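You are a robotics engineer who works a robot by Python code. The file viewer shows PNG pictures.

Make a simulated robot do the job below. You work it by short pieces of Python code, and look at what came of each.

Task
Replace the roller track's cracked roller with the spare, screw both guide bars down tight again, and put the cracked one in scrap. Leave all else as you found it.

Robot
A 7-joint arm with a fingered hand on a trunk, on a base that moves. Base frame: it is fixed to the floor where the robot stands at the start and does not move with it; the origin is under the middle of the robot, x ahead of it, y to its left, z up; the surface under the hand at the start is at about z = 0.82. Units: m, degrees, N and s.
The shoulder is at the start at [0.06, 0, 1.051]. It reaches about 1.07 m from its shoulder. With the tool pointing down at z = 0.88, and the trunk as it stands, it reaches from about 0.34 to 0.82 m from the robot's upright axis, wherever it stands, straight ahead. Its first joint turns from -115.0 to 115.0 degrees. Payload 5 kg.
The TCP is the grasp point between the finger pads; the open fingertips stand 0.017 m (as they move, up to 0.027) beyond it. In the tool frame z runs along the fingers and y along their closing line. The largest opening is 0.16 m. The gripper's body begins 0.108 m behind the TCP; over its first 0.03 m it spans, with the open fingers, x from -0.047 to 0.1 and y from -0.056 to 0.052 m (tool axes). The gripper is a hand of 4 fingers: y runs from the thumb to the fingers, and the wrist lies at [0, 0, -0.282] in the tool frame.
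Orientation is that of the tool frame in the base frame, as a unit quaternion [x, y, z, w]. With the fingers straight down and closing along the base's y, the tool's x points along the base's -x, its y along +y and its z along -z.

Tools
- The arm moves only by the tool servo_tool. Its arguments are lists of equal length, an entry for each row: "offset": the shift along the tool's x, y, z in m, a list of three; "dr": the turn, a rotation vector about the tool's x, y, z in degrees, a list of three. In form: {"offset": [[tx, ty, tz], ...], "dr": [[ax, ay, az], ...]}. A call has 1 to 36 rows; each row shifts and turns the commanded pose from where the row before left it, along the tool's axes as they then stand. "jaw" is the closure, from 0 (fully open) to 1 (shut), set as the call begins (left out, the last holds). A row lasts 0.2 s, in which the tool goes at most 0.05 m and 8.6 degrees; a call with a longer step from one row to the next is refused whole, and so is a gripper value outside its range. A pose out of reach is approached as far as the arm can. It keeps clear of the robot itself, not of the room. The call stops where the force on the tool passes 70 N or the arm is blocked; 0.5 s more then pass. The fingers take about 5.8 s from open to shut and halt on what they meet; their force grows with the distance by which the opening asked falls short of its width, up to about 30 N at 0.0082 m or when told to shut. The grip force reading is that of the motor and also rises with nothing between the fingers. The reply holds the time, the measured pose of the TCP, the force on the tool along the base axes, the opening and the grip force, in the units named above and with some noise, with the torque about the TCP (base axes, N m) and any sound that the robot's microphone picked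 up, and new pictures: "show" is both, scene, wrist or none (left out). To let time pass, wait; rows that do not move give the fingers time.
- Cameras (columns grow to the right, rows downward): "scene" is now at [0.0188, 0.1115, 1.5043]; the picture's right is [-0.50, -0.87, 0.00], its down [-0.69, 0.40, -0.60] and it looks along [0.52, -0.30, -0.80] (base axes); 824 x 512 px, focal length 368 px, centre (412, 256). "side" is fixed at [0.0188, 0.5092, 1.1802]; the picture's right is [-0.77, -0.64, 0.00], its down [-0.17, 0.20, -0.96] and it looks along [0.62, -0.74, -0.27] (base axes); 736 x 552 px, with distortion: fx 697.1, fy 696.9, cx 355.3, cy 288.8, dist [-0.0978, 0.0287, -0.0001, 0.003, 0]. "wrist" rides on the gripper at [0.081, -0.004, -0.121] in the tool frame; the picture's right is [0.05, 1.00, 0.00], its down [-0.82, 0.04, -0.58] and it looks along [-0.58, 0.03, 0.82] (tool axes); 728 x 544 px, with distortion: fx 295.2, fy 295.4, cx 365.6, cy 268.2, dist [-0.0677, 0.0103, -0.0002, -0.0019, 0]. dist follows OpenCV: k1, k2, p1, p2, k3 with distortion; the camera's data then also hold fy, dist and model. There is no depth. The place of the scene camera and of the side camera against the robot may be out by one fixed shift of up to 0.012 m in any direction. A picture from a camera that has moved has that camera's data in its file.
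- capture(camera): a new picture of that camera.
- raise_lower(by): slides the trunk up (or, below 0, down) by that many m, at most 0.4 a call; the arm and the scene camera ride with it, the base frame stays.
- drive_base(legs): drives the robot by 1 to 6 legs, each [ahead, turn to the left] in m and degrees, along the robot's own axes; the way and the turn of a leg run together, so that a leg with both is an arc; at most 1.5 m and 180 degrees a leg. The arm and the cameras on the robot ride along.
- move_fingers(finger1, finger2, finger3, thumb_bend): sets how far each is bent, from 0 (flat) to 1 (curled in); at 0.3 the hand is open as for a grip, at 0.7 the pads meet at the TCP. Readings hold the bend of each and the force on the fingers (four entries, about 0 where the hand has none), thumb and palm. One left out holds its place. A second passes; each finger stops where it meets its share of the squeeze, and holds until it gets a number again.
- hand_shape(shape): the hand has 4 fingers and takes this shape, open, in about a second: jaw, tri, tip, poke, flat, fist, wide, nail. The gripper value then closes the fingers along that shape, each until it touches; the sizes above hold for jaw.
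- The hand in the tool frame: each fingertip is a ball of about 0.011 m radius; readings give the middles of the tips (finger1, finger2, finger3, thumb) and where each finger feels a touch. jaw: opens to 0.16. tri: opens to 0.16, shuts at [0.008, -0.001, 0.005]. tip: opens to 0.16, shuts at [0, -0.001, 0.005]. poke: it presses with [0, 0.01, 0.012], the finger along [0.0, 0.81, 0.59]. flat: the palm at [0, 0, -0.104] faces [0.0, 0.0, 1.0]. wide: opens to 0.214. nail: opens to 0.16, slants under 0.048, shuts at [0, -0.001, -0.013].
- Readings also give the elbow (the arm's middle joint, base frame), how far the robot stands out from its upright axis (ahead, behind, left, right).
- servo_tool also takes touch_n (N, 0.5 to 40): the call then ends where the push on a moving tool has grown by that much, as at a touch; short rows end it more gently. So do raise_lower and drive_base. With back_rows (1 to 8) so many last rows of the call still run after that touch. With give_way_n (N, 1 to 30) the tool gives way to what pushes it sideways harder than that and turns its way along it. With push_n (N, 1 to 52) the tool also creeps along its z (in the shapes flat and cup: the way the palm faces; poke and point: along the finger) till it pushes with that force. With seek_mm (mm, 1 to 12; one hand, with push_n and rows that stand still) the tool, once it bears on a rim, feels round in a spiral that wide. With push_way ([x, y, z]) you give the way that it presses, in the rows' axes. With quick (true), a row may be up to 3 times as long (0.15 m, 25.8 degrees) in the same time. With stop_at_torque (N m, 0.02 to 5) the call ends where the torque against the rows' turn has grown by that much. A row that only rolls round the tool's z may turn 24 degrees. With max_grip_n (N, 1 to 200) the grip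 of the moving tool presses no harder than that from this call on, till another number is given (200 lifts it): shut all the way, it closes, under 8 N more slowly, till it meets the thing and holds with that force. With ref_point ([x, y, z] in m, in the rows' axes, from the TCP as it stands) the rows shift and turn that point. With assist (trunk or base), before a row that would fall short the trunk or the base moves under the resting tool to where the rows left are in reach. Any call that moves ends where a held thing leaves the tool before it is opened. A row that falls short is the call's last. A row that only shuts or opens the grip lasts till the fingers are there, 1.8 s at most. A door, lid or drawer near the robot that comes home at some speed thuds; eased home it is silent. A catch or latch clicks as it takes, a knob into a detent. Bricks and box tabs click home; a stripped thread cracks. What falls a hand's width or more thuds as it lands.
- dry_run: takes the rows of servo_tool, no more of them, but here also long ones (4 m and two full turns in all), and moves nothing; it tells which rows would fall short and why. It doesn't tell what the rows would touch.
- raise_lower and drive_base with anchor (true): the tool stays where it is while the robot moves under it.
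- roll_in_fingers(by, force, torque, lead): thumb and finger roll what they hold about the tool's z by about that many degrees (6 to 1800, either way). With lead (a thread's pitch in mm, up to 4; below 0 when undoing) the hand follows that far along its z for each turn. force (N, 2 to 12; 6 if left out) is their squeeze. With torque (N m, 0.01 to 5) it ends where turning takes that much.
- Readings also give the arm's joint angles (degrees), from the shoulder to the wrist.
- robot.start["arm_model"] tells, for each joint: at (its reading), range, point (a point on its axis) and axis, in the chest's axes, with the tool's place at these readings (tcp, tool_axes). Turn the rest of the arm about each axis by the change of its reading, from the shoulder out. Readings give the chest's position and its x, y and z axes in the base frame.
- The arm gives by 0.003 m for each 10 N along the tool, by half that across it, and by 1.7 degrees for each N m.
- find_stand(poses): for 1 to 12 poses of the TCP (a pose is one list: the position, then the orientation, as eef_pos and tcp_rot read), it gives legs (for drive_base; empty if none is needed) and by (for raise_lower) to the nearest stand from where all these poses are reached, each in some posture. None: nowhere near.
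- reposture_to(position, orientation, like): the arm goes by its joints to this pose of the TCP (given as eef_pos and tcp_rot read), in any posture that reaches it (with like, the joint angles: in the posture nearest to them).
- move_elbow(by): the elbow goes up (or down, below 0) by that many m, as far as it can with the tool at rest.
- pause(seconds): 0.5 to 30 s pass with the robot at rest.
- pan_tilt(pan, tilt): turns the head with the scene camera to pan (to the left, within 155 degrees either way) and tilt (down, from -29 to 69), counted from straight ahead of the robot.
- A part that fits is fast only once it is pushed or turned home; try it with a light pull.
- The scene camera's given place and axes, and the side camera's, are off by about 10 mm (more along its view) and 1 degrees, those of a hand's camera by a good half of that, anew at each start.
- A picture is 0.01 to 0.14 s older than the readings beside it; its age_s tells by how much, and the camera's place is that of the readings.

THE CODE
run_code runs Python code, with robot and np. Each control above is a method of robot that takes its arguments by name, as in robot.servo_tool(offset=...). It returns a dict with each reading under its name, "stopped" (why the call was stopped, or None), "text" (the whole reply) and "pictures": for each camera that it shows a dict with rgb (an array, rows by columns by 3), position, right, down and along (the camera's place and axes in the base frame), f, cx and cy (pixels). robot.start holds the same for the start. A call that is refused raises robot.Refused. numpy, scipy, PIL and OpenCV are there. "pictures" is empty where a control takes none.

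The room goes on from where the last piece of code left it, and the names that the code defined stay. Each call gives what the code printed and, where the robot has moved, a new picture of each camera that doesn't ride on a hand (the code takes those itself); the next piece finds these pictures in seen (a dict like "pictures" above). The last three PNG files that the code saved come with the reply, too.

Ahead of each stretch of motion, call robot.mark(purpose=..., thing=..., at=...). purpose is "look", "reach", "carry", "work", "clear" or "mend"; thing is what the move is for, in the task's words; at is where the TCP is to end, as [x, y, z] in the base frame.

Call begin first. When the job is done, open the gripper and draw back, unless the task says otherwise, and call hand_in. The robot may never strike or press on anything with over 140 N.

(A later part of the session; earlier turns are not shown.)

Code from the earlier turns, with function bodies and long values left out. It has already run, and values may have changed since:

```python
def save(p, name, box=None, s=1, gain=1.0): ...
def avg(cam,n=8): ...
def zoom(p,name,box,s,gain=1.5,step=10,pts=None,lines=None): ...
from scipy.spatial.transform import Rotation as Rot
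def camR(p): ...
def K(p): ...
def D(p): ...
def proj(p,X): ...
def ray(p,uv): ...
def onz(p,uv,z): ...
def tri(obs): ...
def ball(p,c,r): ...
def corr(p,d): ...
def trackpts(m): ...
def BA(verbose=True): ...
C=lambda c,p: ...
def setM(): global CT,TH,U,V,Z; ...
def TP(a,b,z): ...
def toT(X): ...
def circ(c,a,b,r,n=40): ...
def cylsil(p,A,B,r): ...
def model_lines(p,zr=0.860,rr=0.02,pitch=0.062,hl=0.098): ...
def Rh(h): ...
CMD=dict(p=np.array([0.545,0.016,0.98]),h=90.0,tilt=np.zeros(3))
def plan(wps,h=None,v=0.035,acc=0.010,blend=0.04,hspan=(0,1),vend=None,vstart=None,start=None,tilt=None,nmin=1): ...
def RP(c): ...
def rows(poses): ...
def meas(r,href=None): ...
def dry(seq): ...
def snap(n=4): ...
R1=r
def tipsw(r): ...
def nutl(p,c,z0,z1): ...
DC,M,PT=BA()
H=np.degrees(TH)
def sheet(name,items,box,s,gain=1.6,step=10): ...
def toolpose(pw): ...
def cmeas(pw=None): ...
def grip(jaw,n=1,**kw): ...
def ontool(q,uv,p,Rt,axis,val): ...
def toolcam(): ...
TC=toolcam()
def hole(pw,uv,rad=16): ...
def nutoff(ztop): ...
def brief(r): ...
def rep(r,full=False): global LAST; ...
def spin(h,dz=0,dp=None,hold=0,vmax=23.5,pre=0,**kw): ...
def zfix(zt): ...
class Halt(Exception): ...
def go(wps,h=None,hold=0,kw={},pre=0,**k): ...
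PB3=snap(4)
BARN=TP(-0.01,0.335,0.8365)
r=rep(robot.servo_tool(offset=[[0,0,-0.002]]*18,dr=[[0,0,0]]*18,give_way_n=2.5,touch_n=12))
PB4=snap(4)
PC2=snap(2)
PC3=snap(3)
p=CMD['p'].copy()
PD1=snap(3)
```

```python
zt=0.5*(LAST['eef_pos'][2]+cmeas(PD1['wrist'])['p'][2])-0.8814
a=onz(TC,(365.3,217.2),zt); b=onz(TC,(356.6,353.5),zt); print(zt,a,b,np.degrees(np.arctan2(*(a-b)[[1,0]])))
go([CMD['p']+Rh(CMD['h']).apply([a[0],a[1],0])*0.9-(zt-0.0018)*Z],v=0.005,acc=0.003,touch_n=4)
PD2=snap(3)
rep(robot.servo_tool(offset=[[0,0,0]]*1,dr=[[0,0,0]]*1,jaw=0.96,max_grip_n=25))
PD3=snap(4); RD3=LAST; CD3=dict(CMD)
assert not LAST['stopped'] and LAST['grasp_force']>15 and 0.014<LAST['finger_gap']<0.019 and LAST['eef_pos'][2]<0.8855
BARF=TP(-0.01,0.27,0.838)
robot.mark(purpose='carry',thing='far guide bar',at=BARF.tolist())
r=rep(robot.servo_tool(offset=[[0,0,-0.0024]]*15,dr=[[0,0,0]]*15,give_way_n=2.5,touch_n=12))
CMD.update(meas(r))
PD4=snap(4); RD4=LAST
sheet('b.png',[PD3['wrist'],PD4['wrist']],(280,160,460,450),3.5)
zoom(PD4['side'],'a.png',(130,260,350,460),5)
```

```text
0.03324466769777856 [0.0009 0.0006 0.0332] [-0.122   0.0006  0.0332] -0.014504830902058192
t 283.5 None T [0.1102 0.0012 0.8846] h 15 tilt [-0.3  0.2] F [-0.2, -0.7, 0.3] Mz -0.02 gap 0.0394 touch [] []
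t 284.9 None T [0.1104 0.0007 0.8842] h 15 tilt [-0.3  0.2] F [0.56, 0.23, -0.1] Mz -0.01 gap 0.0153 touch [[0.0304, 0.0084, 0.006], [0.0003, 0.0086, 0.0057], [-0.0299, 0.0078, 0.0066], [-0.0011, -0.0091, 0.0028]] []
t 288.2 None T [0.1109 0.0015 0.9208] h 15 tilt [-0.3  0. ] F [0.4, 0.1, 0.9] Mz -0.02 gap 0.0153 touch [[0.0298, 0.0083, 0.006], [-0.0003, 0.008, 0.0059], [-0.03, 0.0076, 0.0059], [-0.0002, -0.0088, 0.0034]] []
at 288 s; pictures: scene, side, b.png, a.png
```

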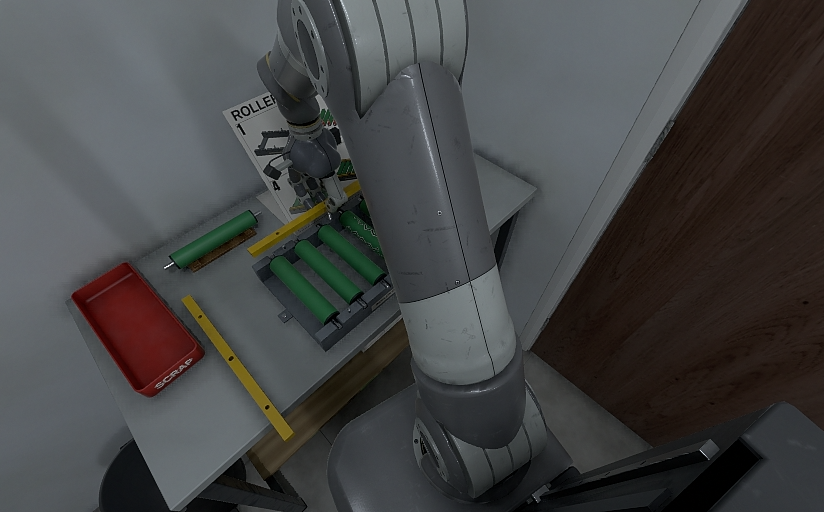

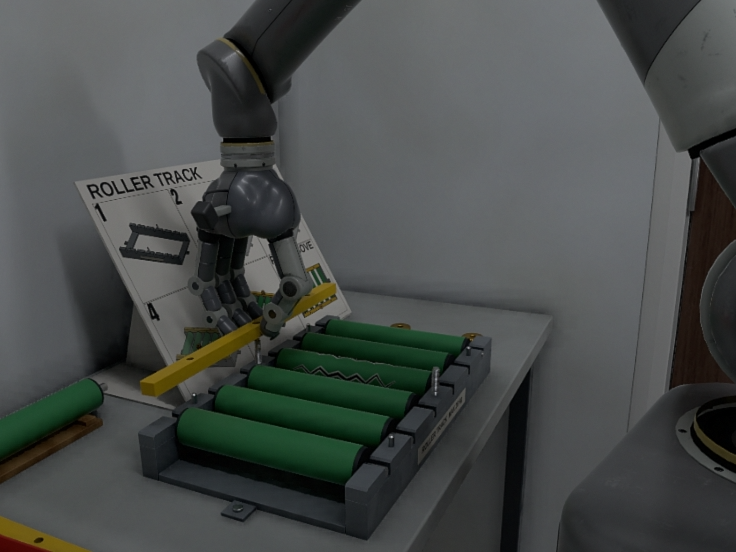

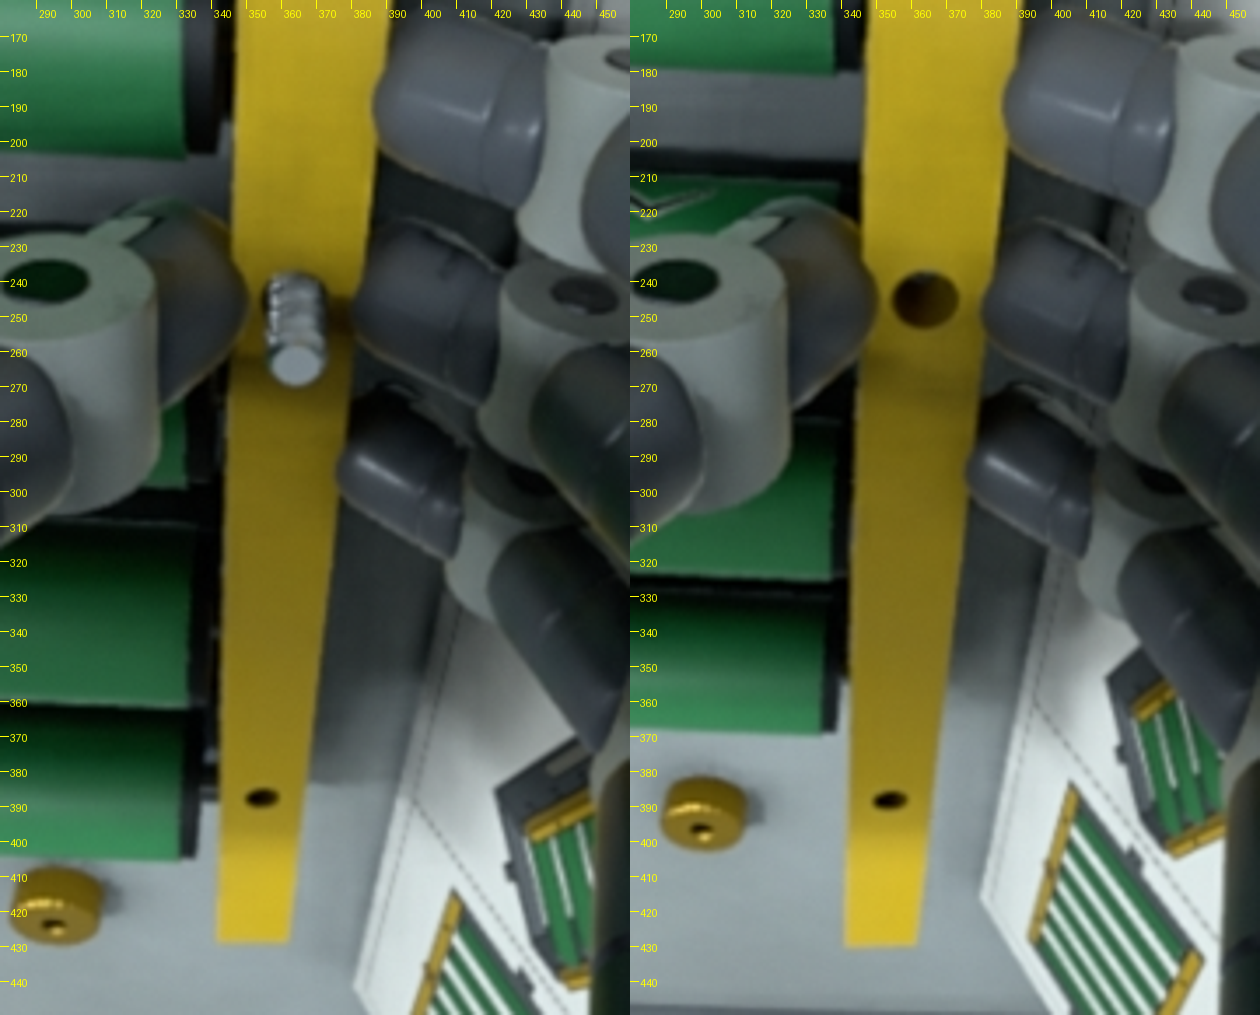

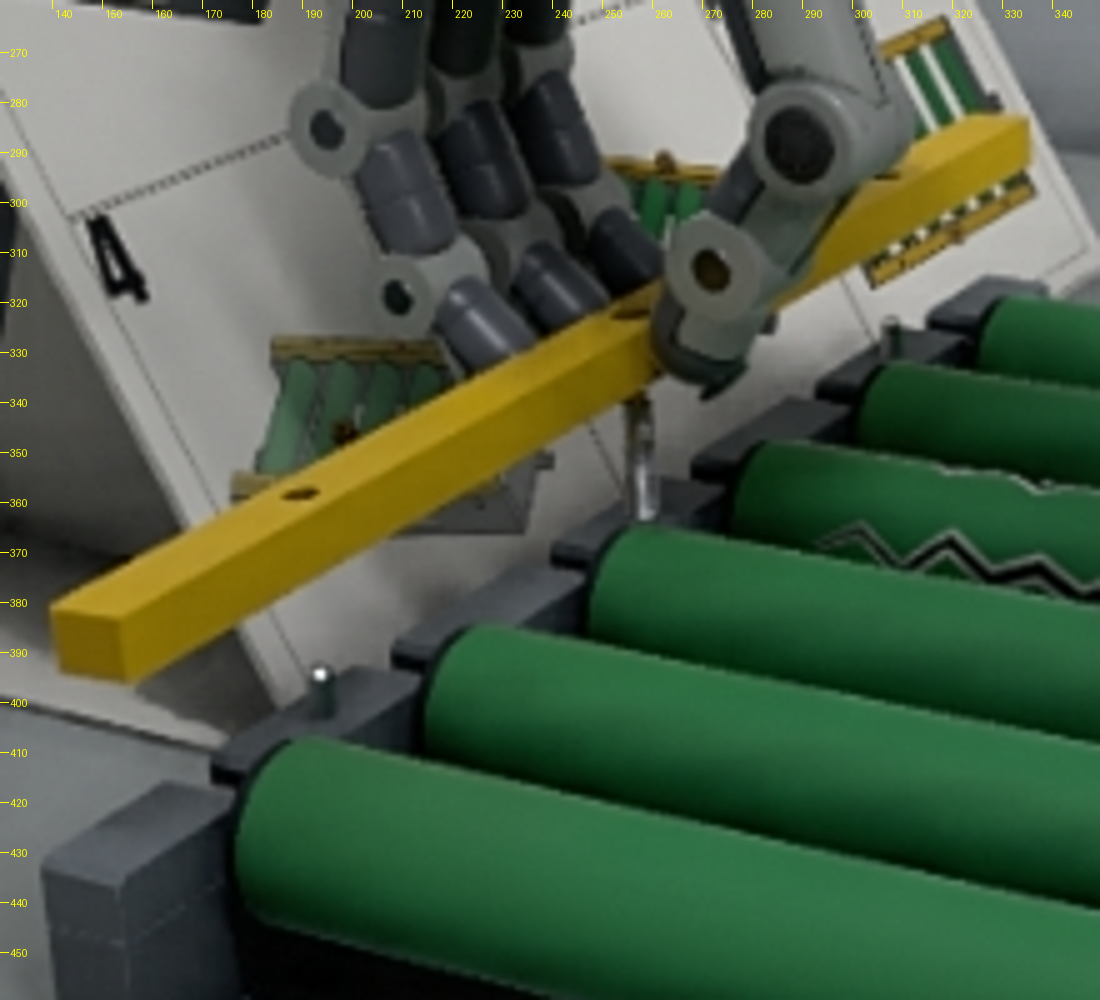

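```python
Rt=Rot.from_quat(R1['tcp_rot'])
for k in ('k1','k2','k3'): print(k,Rt.inv().apply(PT[k]-R1['eef_pos']))
p=CMD['p'].copy(); BARF=TP(-0.01,0.273,0.838)
go([[p[0],p[1],0.95],[BARF[0],BARF[1],0.95],BARF+0.005*Z],H-90,tilt=[0,0,0],v=0.03,acc=0.005,blend=[0.02,0.03],hspan=(0.08,0.76))
PE1=snap(2)
go([BARF-0.005*Z],v=0.0012,touch_n=2,ok=True)
PE2=snap(2)
zoom(PE2['wrist'],'a.png',(0,0,728,544),1.6,1.5,40)
```

```text
k1 [ 0.012  -0.0453 -0.0172]
k2 [ 0.0101  0.0523 -0.0125]
k3 [ 0.0147 -0.0652 -0.0533]
t 293.0 None T [-0.012   0.2731  0.8414] h -75 tilt [0.1 0. ] F [0.8, -0.3, -0.9] Mz -0.01 gap 0.0154 touch [[0.0297, 0.0096, 0.0056], [0.0008, 0.0084, 0.0068], [-0.0299, 0.008, 0.0063], [-0.0003, -0.0087, 0.0033]] []
t 294.7 stopped in row 6: the force on the tool changed by as much as was asked; the commanded pose now lies on the row's line, as far along as the tool got T [-0.0105  0.2724  0.8381] h -75 tilt [0.1 0. ] F [-0.2, -0.6, 0.4] Mz 0.02 gap 0.0153 touch [[0.0305, 0.0087, 0.0055], [0.0005, 0.0081, 0.0053], [-0.0302, 0.0095, 0.0071], [0.0002, -0.0086, 0.0022]] []
at 295 s; pictures: scene, side, a.png
```

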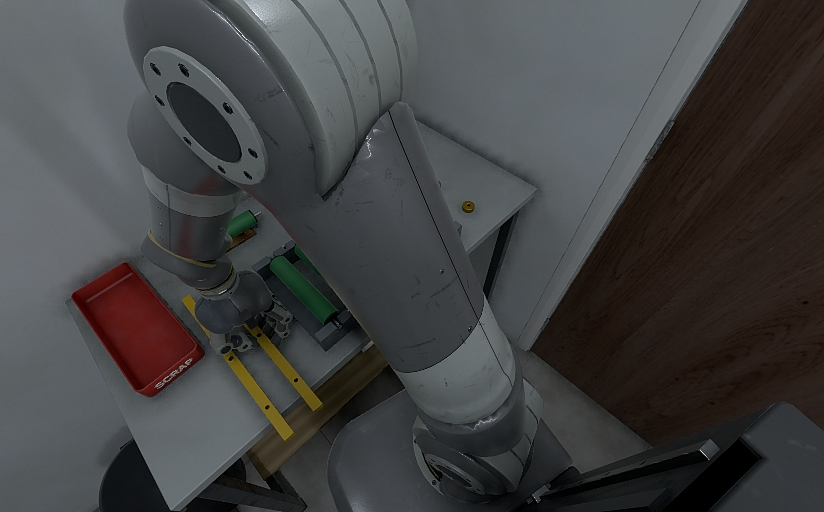

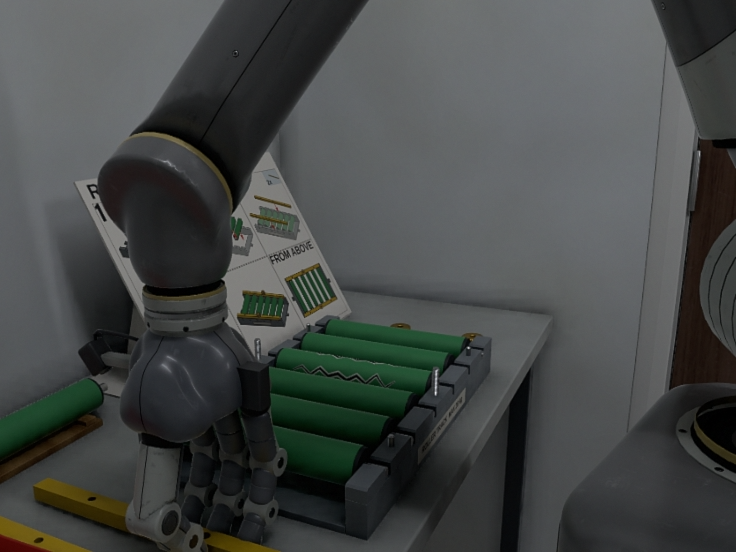

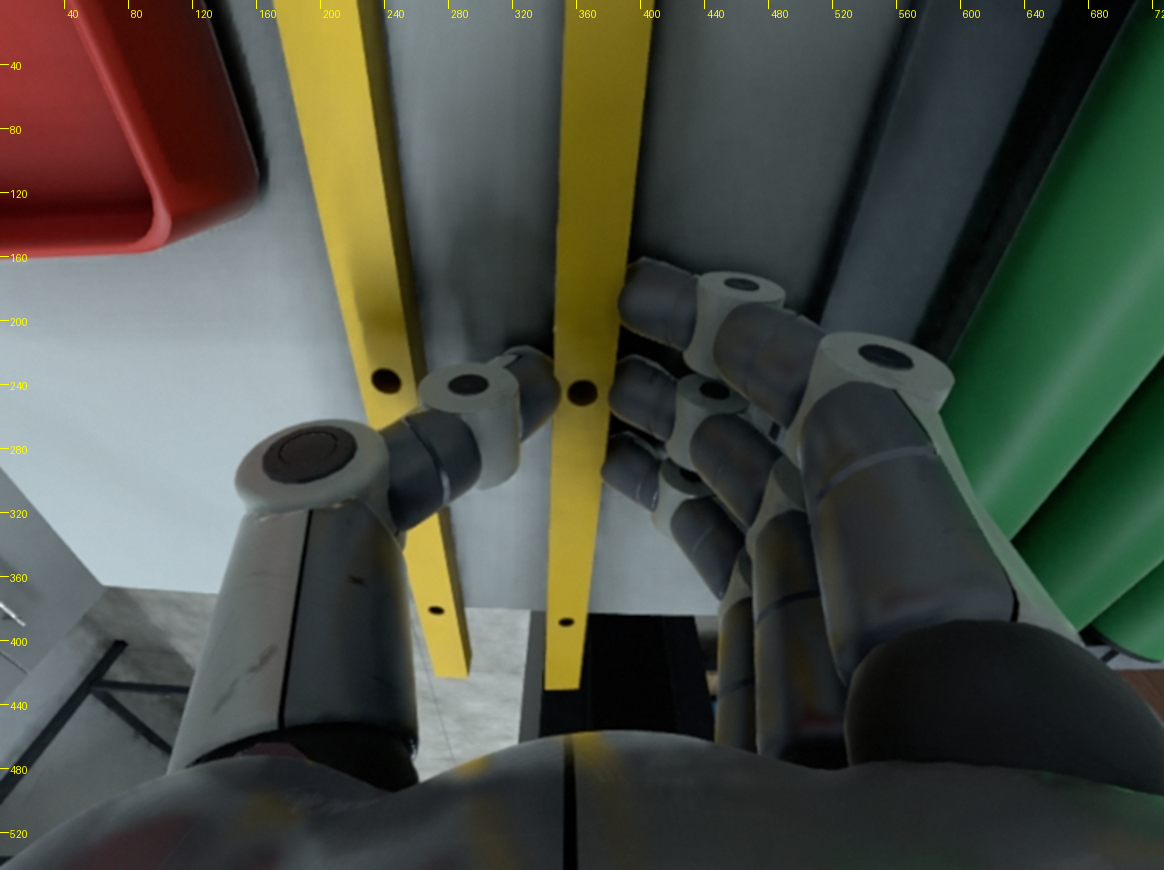

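```python
robot.mark(purpose='clear',thing='far guide bar',at=(BARF+0.1*Z).tolist())
grip(0.80)
PE3=snap(3); BARFPOSE=cmeas(PE3['wrist']); RE3=LAST
robot.mark(purpose='reach',thing='cracked roller',at=TP(0,-0.031,0.874).tolist())
p=CMD['p'].copy()
go([[p[0],p[1],0.945],TP(0,-0.030,0.945),TP(0,-0.030,0.90)],H-90,v=0.03,acc=0.007,blend=[0.03,0.03],jaw=0.765)
PF1=snap(4); RF1=LAST; print(LAST['fingertips'])
q=C('wrist',PF1['wrist'])
zoom(q,'b.png',(0,0,728,544),2,1.5,40,lines=model_lines(q,0.859,0.019,hl=0.097)[:-4])
```

```text
t 295.8 None T [-0.0105  0.2725  0.8382] h -75 tilt [0.1 0. ] F [-0.16, 0.13, 0.74] Mz 0.02 gap 0.0335 touch [[-0.0307, 0.0257, 0.0183]] []
t 300.1 None T [-0.0016 -0.0311  0.901 ] h -75 tilt [0.1 0. ] F [-0.3, 1.1, 0.3] Mz 0.02 gap 0.0382 touch [] []
[[0.0297, 0.0295, 0.0052], [0.0003, 0.0291, 0.0068], [-0.0299, 0.0304, 0.0061], [0.0001, -0.0303, 0.004]]
at 300 s; pictures: scene, side, b.png
```

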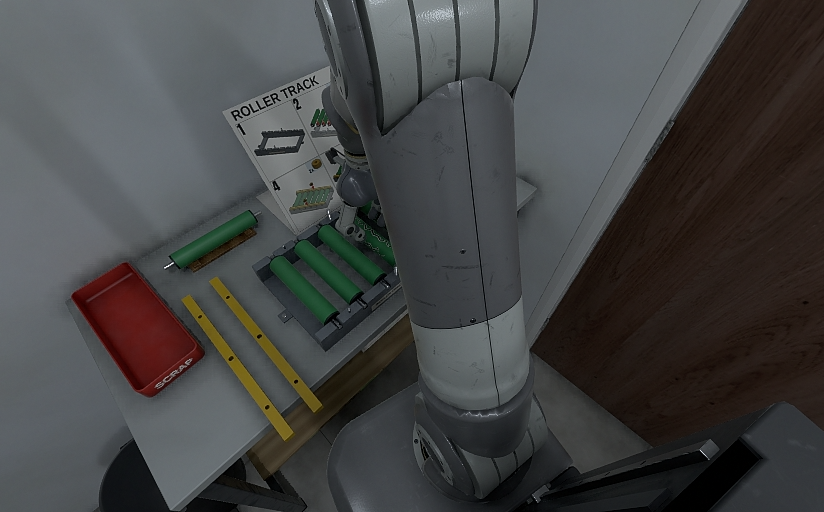

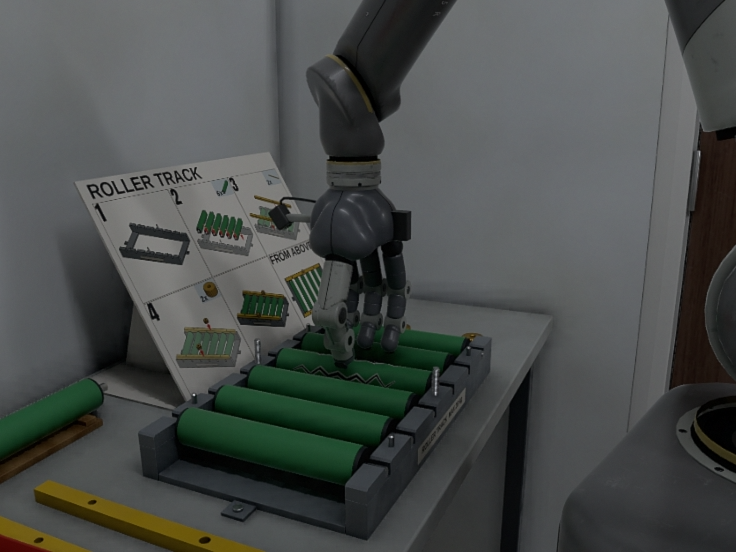

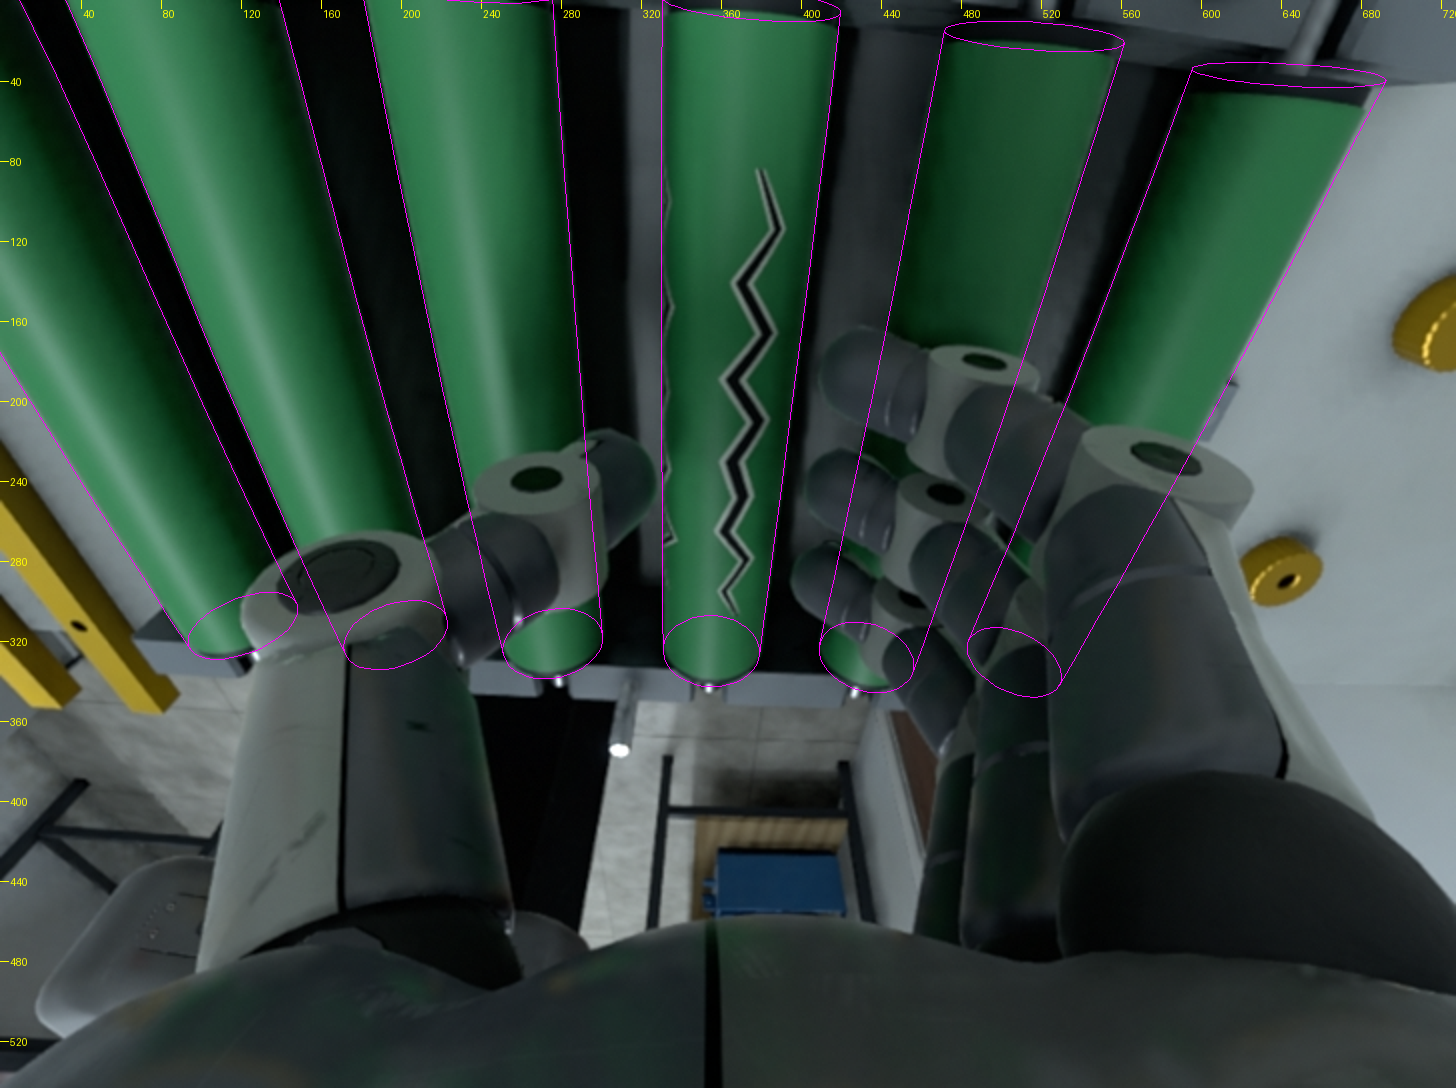

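```python
VERB=True
go([TP(0.001,-0.030,0.869)],v=0.004,acc=0.003,vend=(0.011,0.0012),touch_n=3,ok=True)
PF2=snap(3)
zoom(PF2['wrist'],'b.png',(200,0,560,400),3,1.5,20)
zoom(PF2['side'],'a.png',(270,300,450,410),6)
```

```text
t 303.0 stop stopped in row 12: the force on the tool changed by as much as was asked; the commanded pose now lies on the row's line, as far along as the tool got pos [ 0.5096 -0.0726  0.8748] T [ 0.0003 -0.0284  0.8748] h -74.83 tilt [ 0.11  0.02 -0.  ] err mm [-0.8  1.4 -0. ]
  F [-0.4, 1.1, 1.1] M [-0.03, 0.03, 0.0] gap 0.0377 grip 0.0 ff [0.1, 0.3, 0.6, 0.1, 0.0, 0.0] j [-3.8, 17.7, -14.8, 118.3, -7.4, 52.1, 46.2]
  tips [[0.0297, 0.0295, 0.0052], [0.0003, 0.0291, 0.0068], [-0.0296, 0.0287, 0.0073], [0.0001, -0.0303, 0.004]]
   {'touch': [None, None, [-0.0298, 0.0533, -0.0018], None], "joints allow a turn about the tool's z of": [240.0, -260.0], 'stopped in row 12': "the force on the tool changed by as much as was asked; the commanded pose now lies on the row's line, as far along as the tool got"}
at 303 s; pictures: scene, side, b.png, a.png
```

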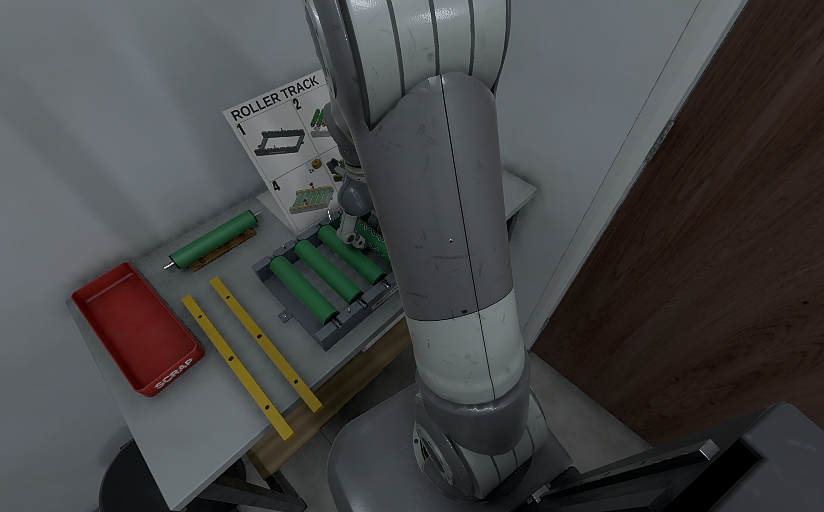

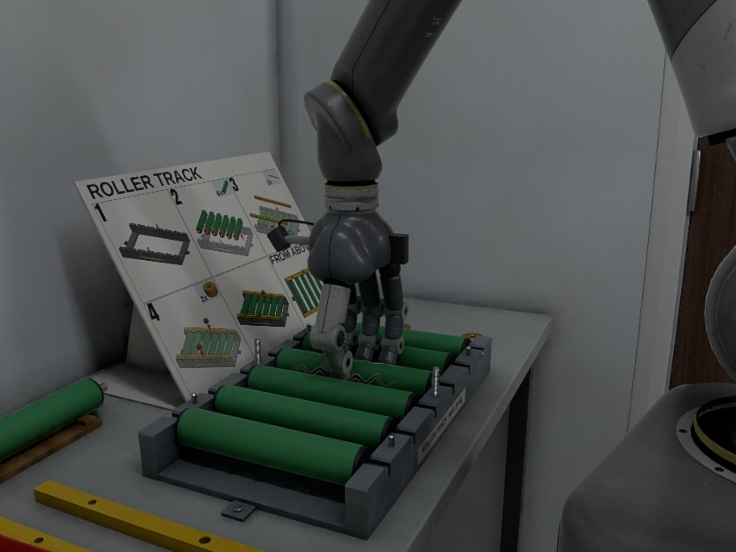

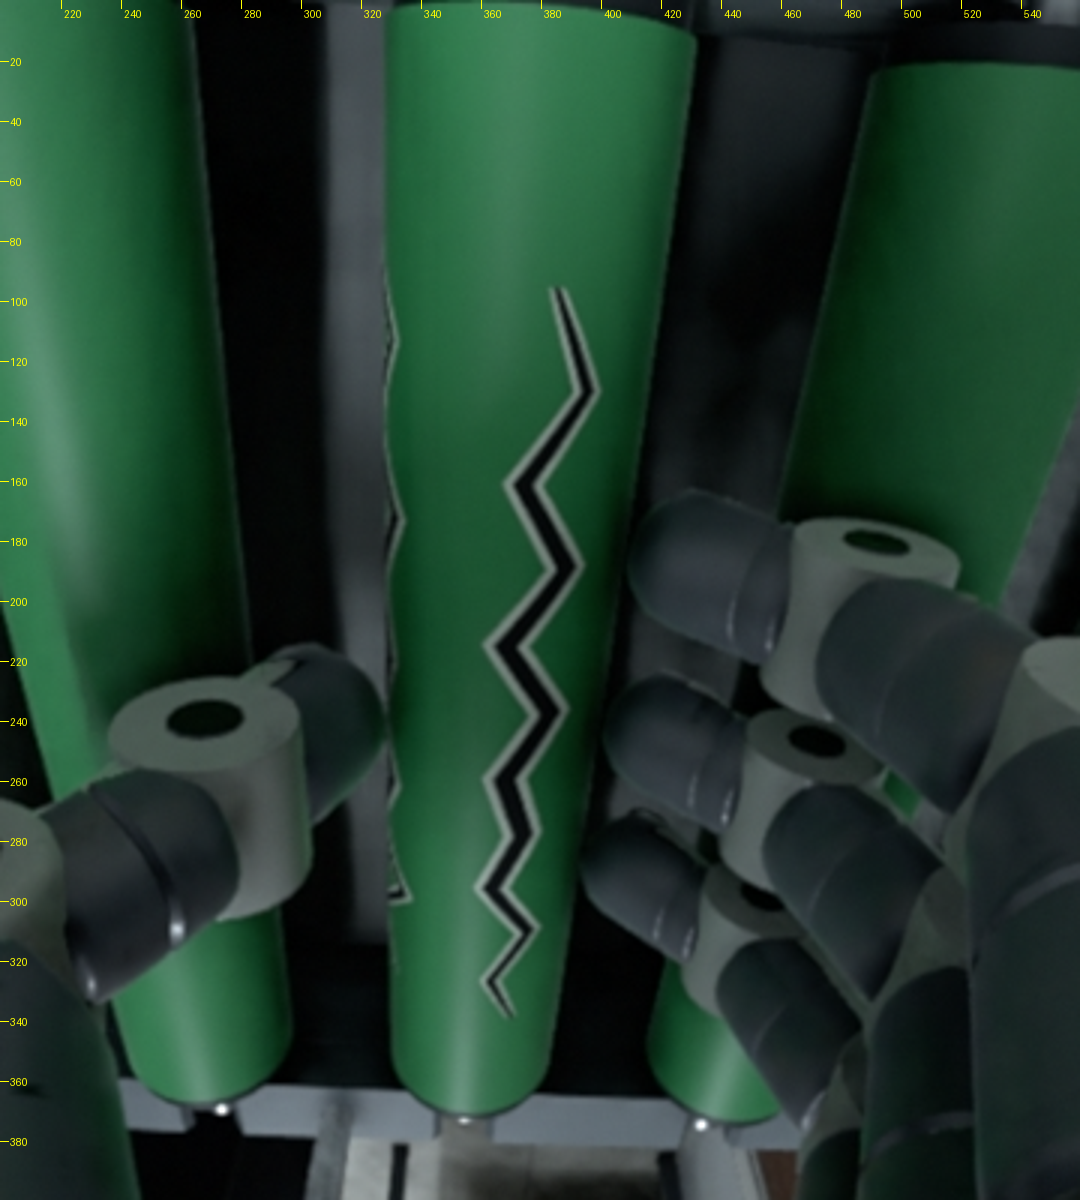

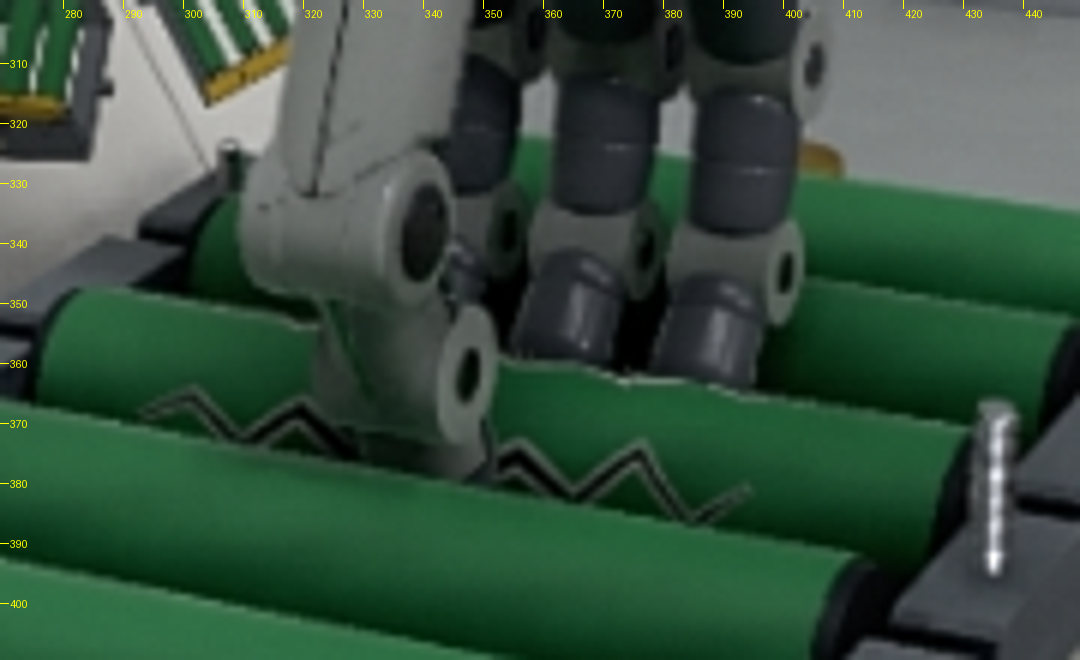

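```python
rep(robot.servo_tool(offset=[[0,0,0.0004]]*2+[[0,0,0]]*3,dr=[[0,0,0]]*5,jaw=0.85,max_grip_n=18)); CMD['p']=CMD['p']-0.0008*Z
PF3=snap(4); RF3=LAST; CF3=dict(CMD)
assert not LAST['stopped'] and LAST['grasp_force']>8
BIN=TP(0.18,0.428,0.86)
robot.mark(purpose='carry',thing='cracked roller',at=BIN.tolist())
try: go([CMD['p']+0.022*Z],v=0.003,acc=0.002,hold=2)
finally:
    PF4=snap(4); RF4=LAST; CF4=dict(CMD)
    sheet('b.png',[PF3['wrist'],PF4['wrist']],(260,0,480,400),3,1.5,20)
    sheet('a.png',[PF3['side'],PF4['side']],(250,310,470,410),6)
```

```text
t 304.8 stop None pos [ 0.5097 -0.0728  0.8747] T [ 0.0004 -0.0286  0.8747] h -74.83 tilt [ 0.24 -0.08 -0.  ] err mm [-0.7  1.2 -0.1]
  F [-0.3, 0.3, 0.7] M [-0.01, -0.03, -0.01] gap 0.0313 grip 18.2 ff [4.8, 3.9, 4.7, 0.0, 14.1, 0.0] j [-3.6, 17.7, -14.8, 118.3, -7.2, 52.1, 46.0]
  tips [[0.0297, 0.025, 0.0057], [0.0002, 0.0251, 0.0064], [-0.0302, 0.0253, 0.0059], [-0.0001, -0.0268, 0.0026]]
   {'mean force': [-0.49, 0.27, 0.11], 'touch': [[0.03, 0.0182, 0.0088], [-0.0006, 0.0165, 0.0092], [-0.0298, 0.0174, 0.0095], [0.0004, -0.0183, 0.0079]], "joints allow a turn about the tool's z of": [240.0, -260.0]}
t 307.0 stop None pos [ 0.5111 -0.0749  0.8951] T [ 0.0012 -0.031   0.8951] h -74.83 tilt [ 0.24 -0.08 -0.  ] err mm [ 0.7 -0.9 -0.9]
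  F [0.3, -0.4, -1.6] M [0.01, 0.03, 0.0] gap 0.0312 grip 17.8 ff [4.4, 3.7, 4.6, 0.0, 13.2, 0.0] j [-4.0, 15.8, -15.2, 117.3, -9.1, 55.5, 45.7]
  tips [[0.0297, 0.025, 0.0057], [0.0002, 0.0251, 0.0064], [-0.0302, 0.0253, 0.0059], [-0.0001, -0.0268, 0.0026]]
   {'mean force': [0.52, 0.21, -2.07], 'touch': [[0.0308, 0.0184, 0.0083], [-0.0007, 0.0169, 0.0093], [-0.0297, 0.0173, 0.0099], [-0.0002, -0.0179, 0.0076]], "joints allow a turn about the tool's z of": [240.0, -230.0]}
at 307 s; pictures: scene, side, b.png, a.png
```

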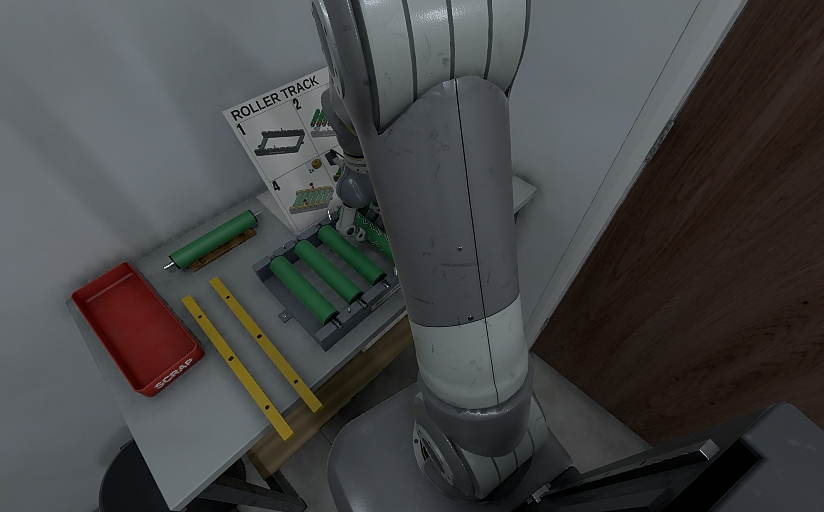

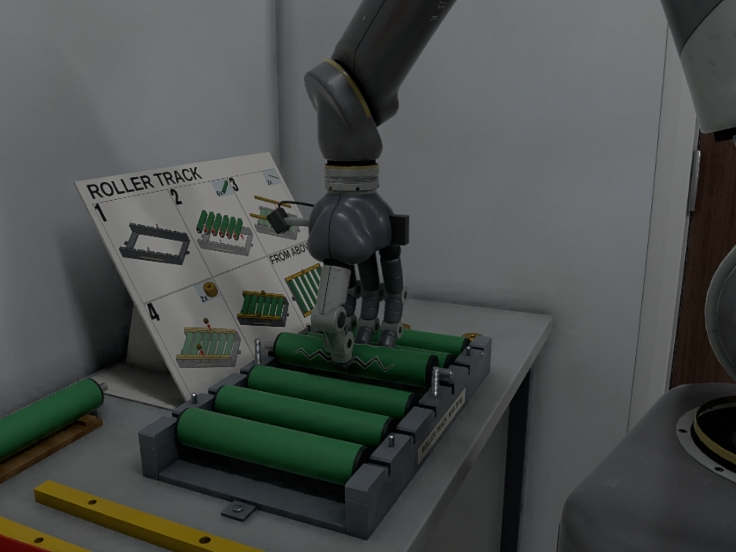

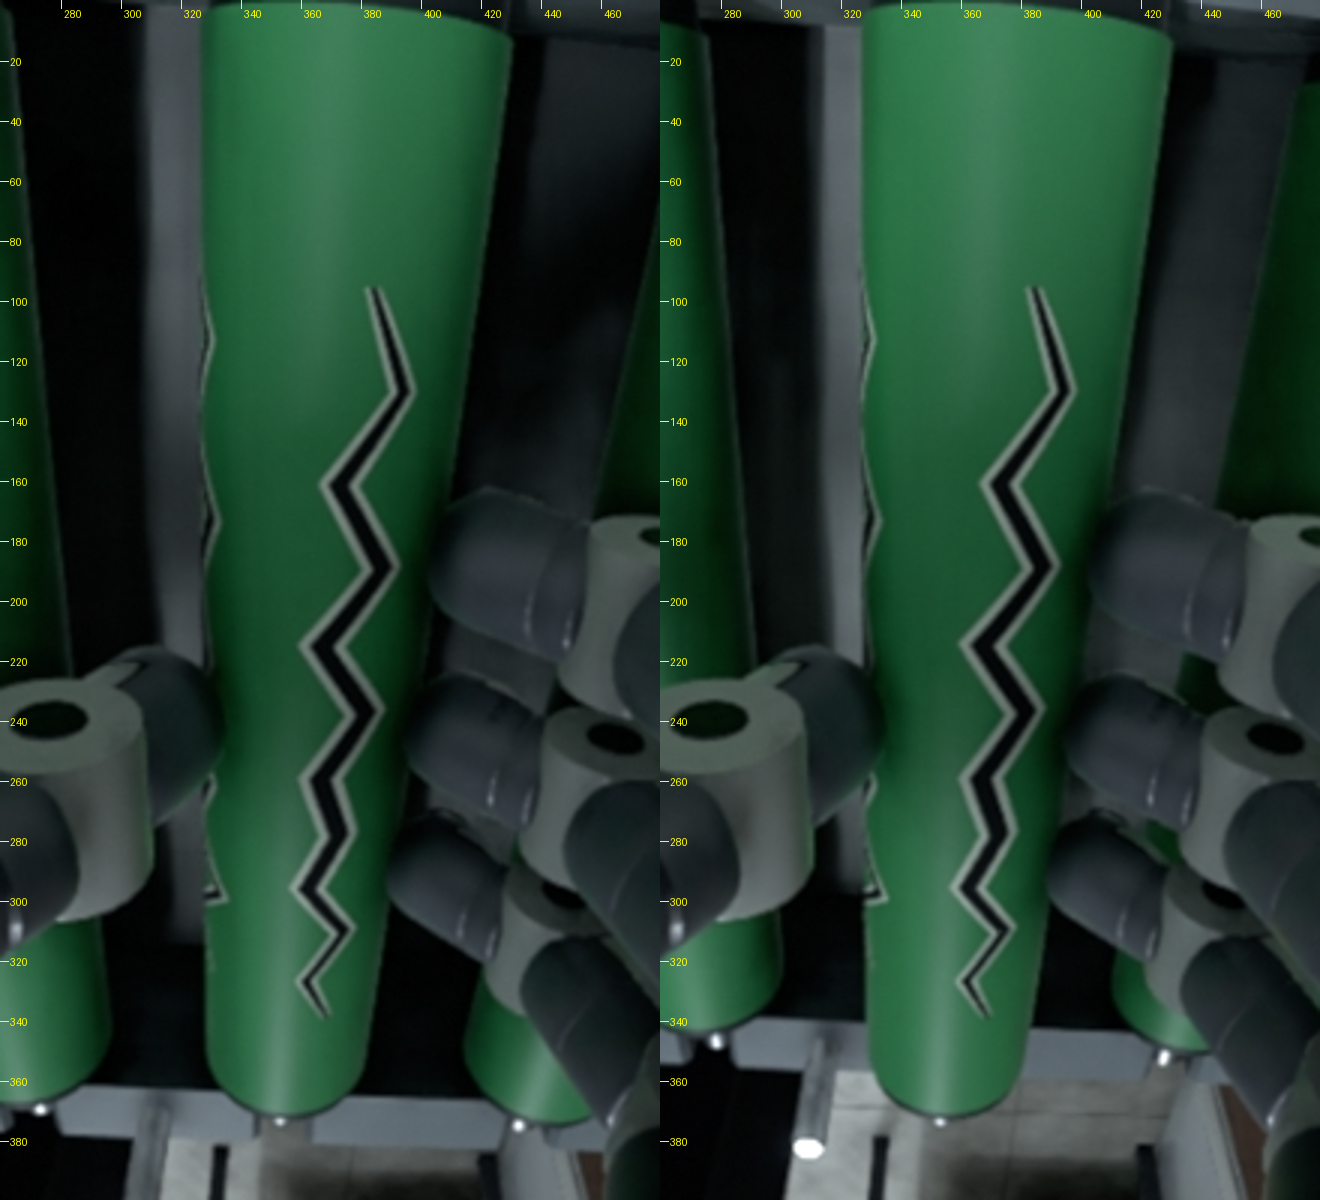

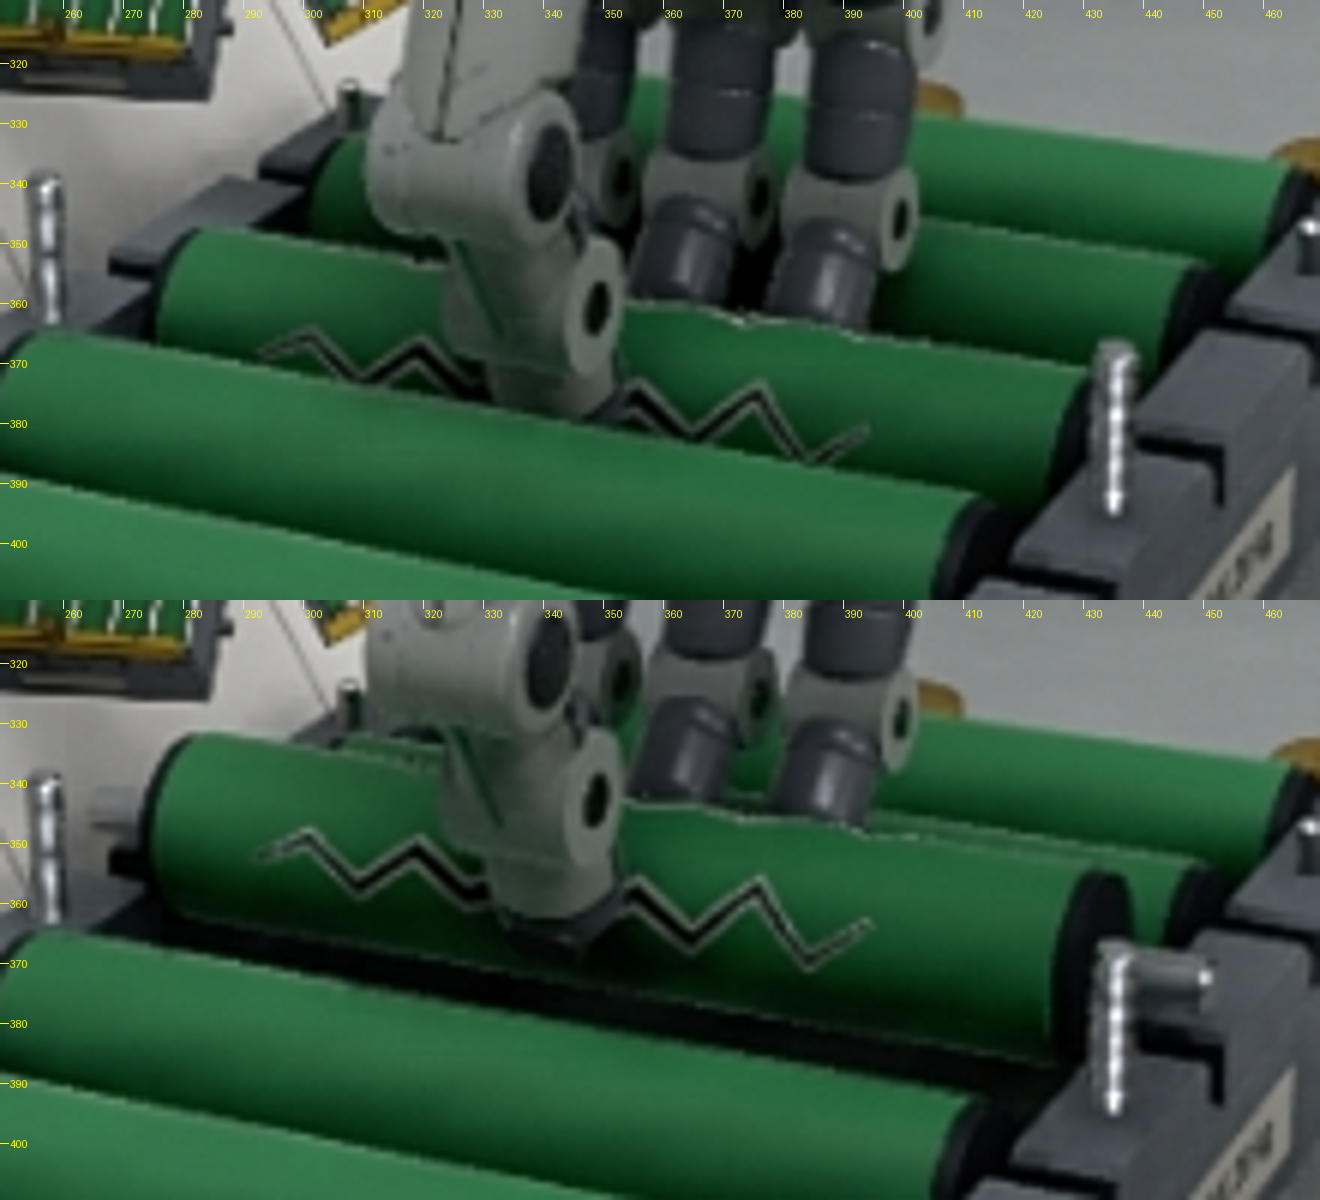

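```python
q1=C('wrist',PC2['wrist']); q2=C('wrist',PE2['wrist']); qs=C('scene',PF4['scene'])
def rect(q,u0,v0,yaw,L,Wd,z):
    a=np.cos(np.radians(yaw))*U+np.sin(np.radians(yaw))*V; b=np.cross(Z,a); c=TP(u0,v0,z)
    cs=[c+sa*L/2*a+sb*Wd/2*b for sa,sb in [(1,1),(1,-1),(-1,-1),(-1,1),(1,1)]]
    out=[]
    for A,B in zip(cs[:-1],cs[1:]):
        X=np.linspace(A,B,30); d=(X-q['position'])@camR(q); X=X[(d[:,2]>0.02)&(np.hypot(d[:,0],d[:,1])<1.8*d[:,2])]
        if len(X)>1: out.append(proj(q,X))
    return out
for z in (0.858,0.863,0.868):
    print(z,[toT(onz(q,uv,z))[:2] for q,uv in [(q1,(265,20)),(q1,(279,130)),(q1,(200,165)),(q1,(40,171)),(q2,(45,15)),(q2,(97,120)),(q2,(40,157))]])
    print('  ',[toT(onz(qs,uv,z))[:2] for uv in [(131,267),(190,337),(75,303),(131,385),(78,290),(117,265),(147,386),(190,352)]])
bp=(0.181,0.426,3.6,0.29,0.115,0.863)
zoom(qs,'a.png',(55,185,285,410),5,1.8,lines=rect(qs,*bp))
zoom(q1,'b.png',(0,0,400,250),3,1.5,20,lines=rect(q1,*bp))
```

```text
0.858 [array([0.0741, 0.3657]), array([0.045 , 0.3645]), array([0.0324, 0.3936]), array([0.0284, 0.4553]), array([0.0752, 0.3673]), array([0.0478, 0.364 ]), array([0.0349, 0.391 ])]
   [array([0.3052, 0.3787]), array([0.0634, 0.3634]), array([0.2945, 0.4904]), array([0.0506, 0.4749]), array([0.323 , 0.4764]), array([0.3317, 0.3976]), array([0.0294, 0.4562]), array([0.0354, 0.3767])]
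0.863 [array([0.0736, 0.3644]), array([0.046 , 0.3632]), array([0.034 , 0.3909]), array([0.0302, 0.4496]), array([0.0748, 0.3629]), array([0.0487, 0.3597]), array([0.0365, 0.3855])]
   [array([0.2994, 0.3779]), array([0.0595, 0.3627]), array([0.2888, 0.4887]), array([0.0468, 0.4733]), array([0.3171, 0.4748]), array([0.3257, 0.3967]), array([0.0257, 0.4549]), array([0.0318, 0.3759])]
0.868 [array([0.0732, 0.363 ]), array([0.047 , 0.3619]), array([0.0356, 0.3882]), array([0.032 , 0.4439]), array([0.0744, 0.3585]), array([0.0497, 0.3555]), array([0.038 , 0.3799])]
   [array([0.2936, 0.3772]), array([0.0556, 0.3621]), array([0.283 , 0.4871]), array([0.043 , 0.4718]), array([0.3111, 0.4733]), array([0.3197, 0.3958]), array([0.0221, 0.4535]), array([0.0281, 0.3752])]
at 307 s; pictures: a.png, b.png
```

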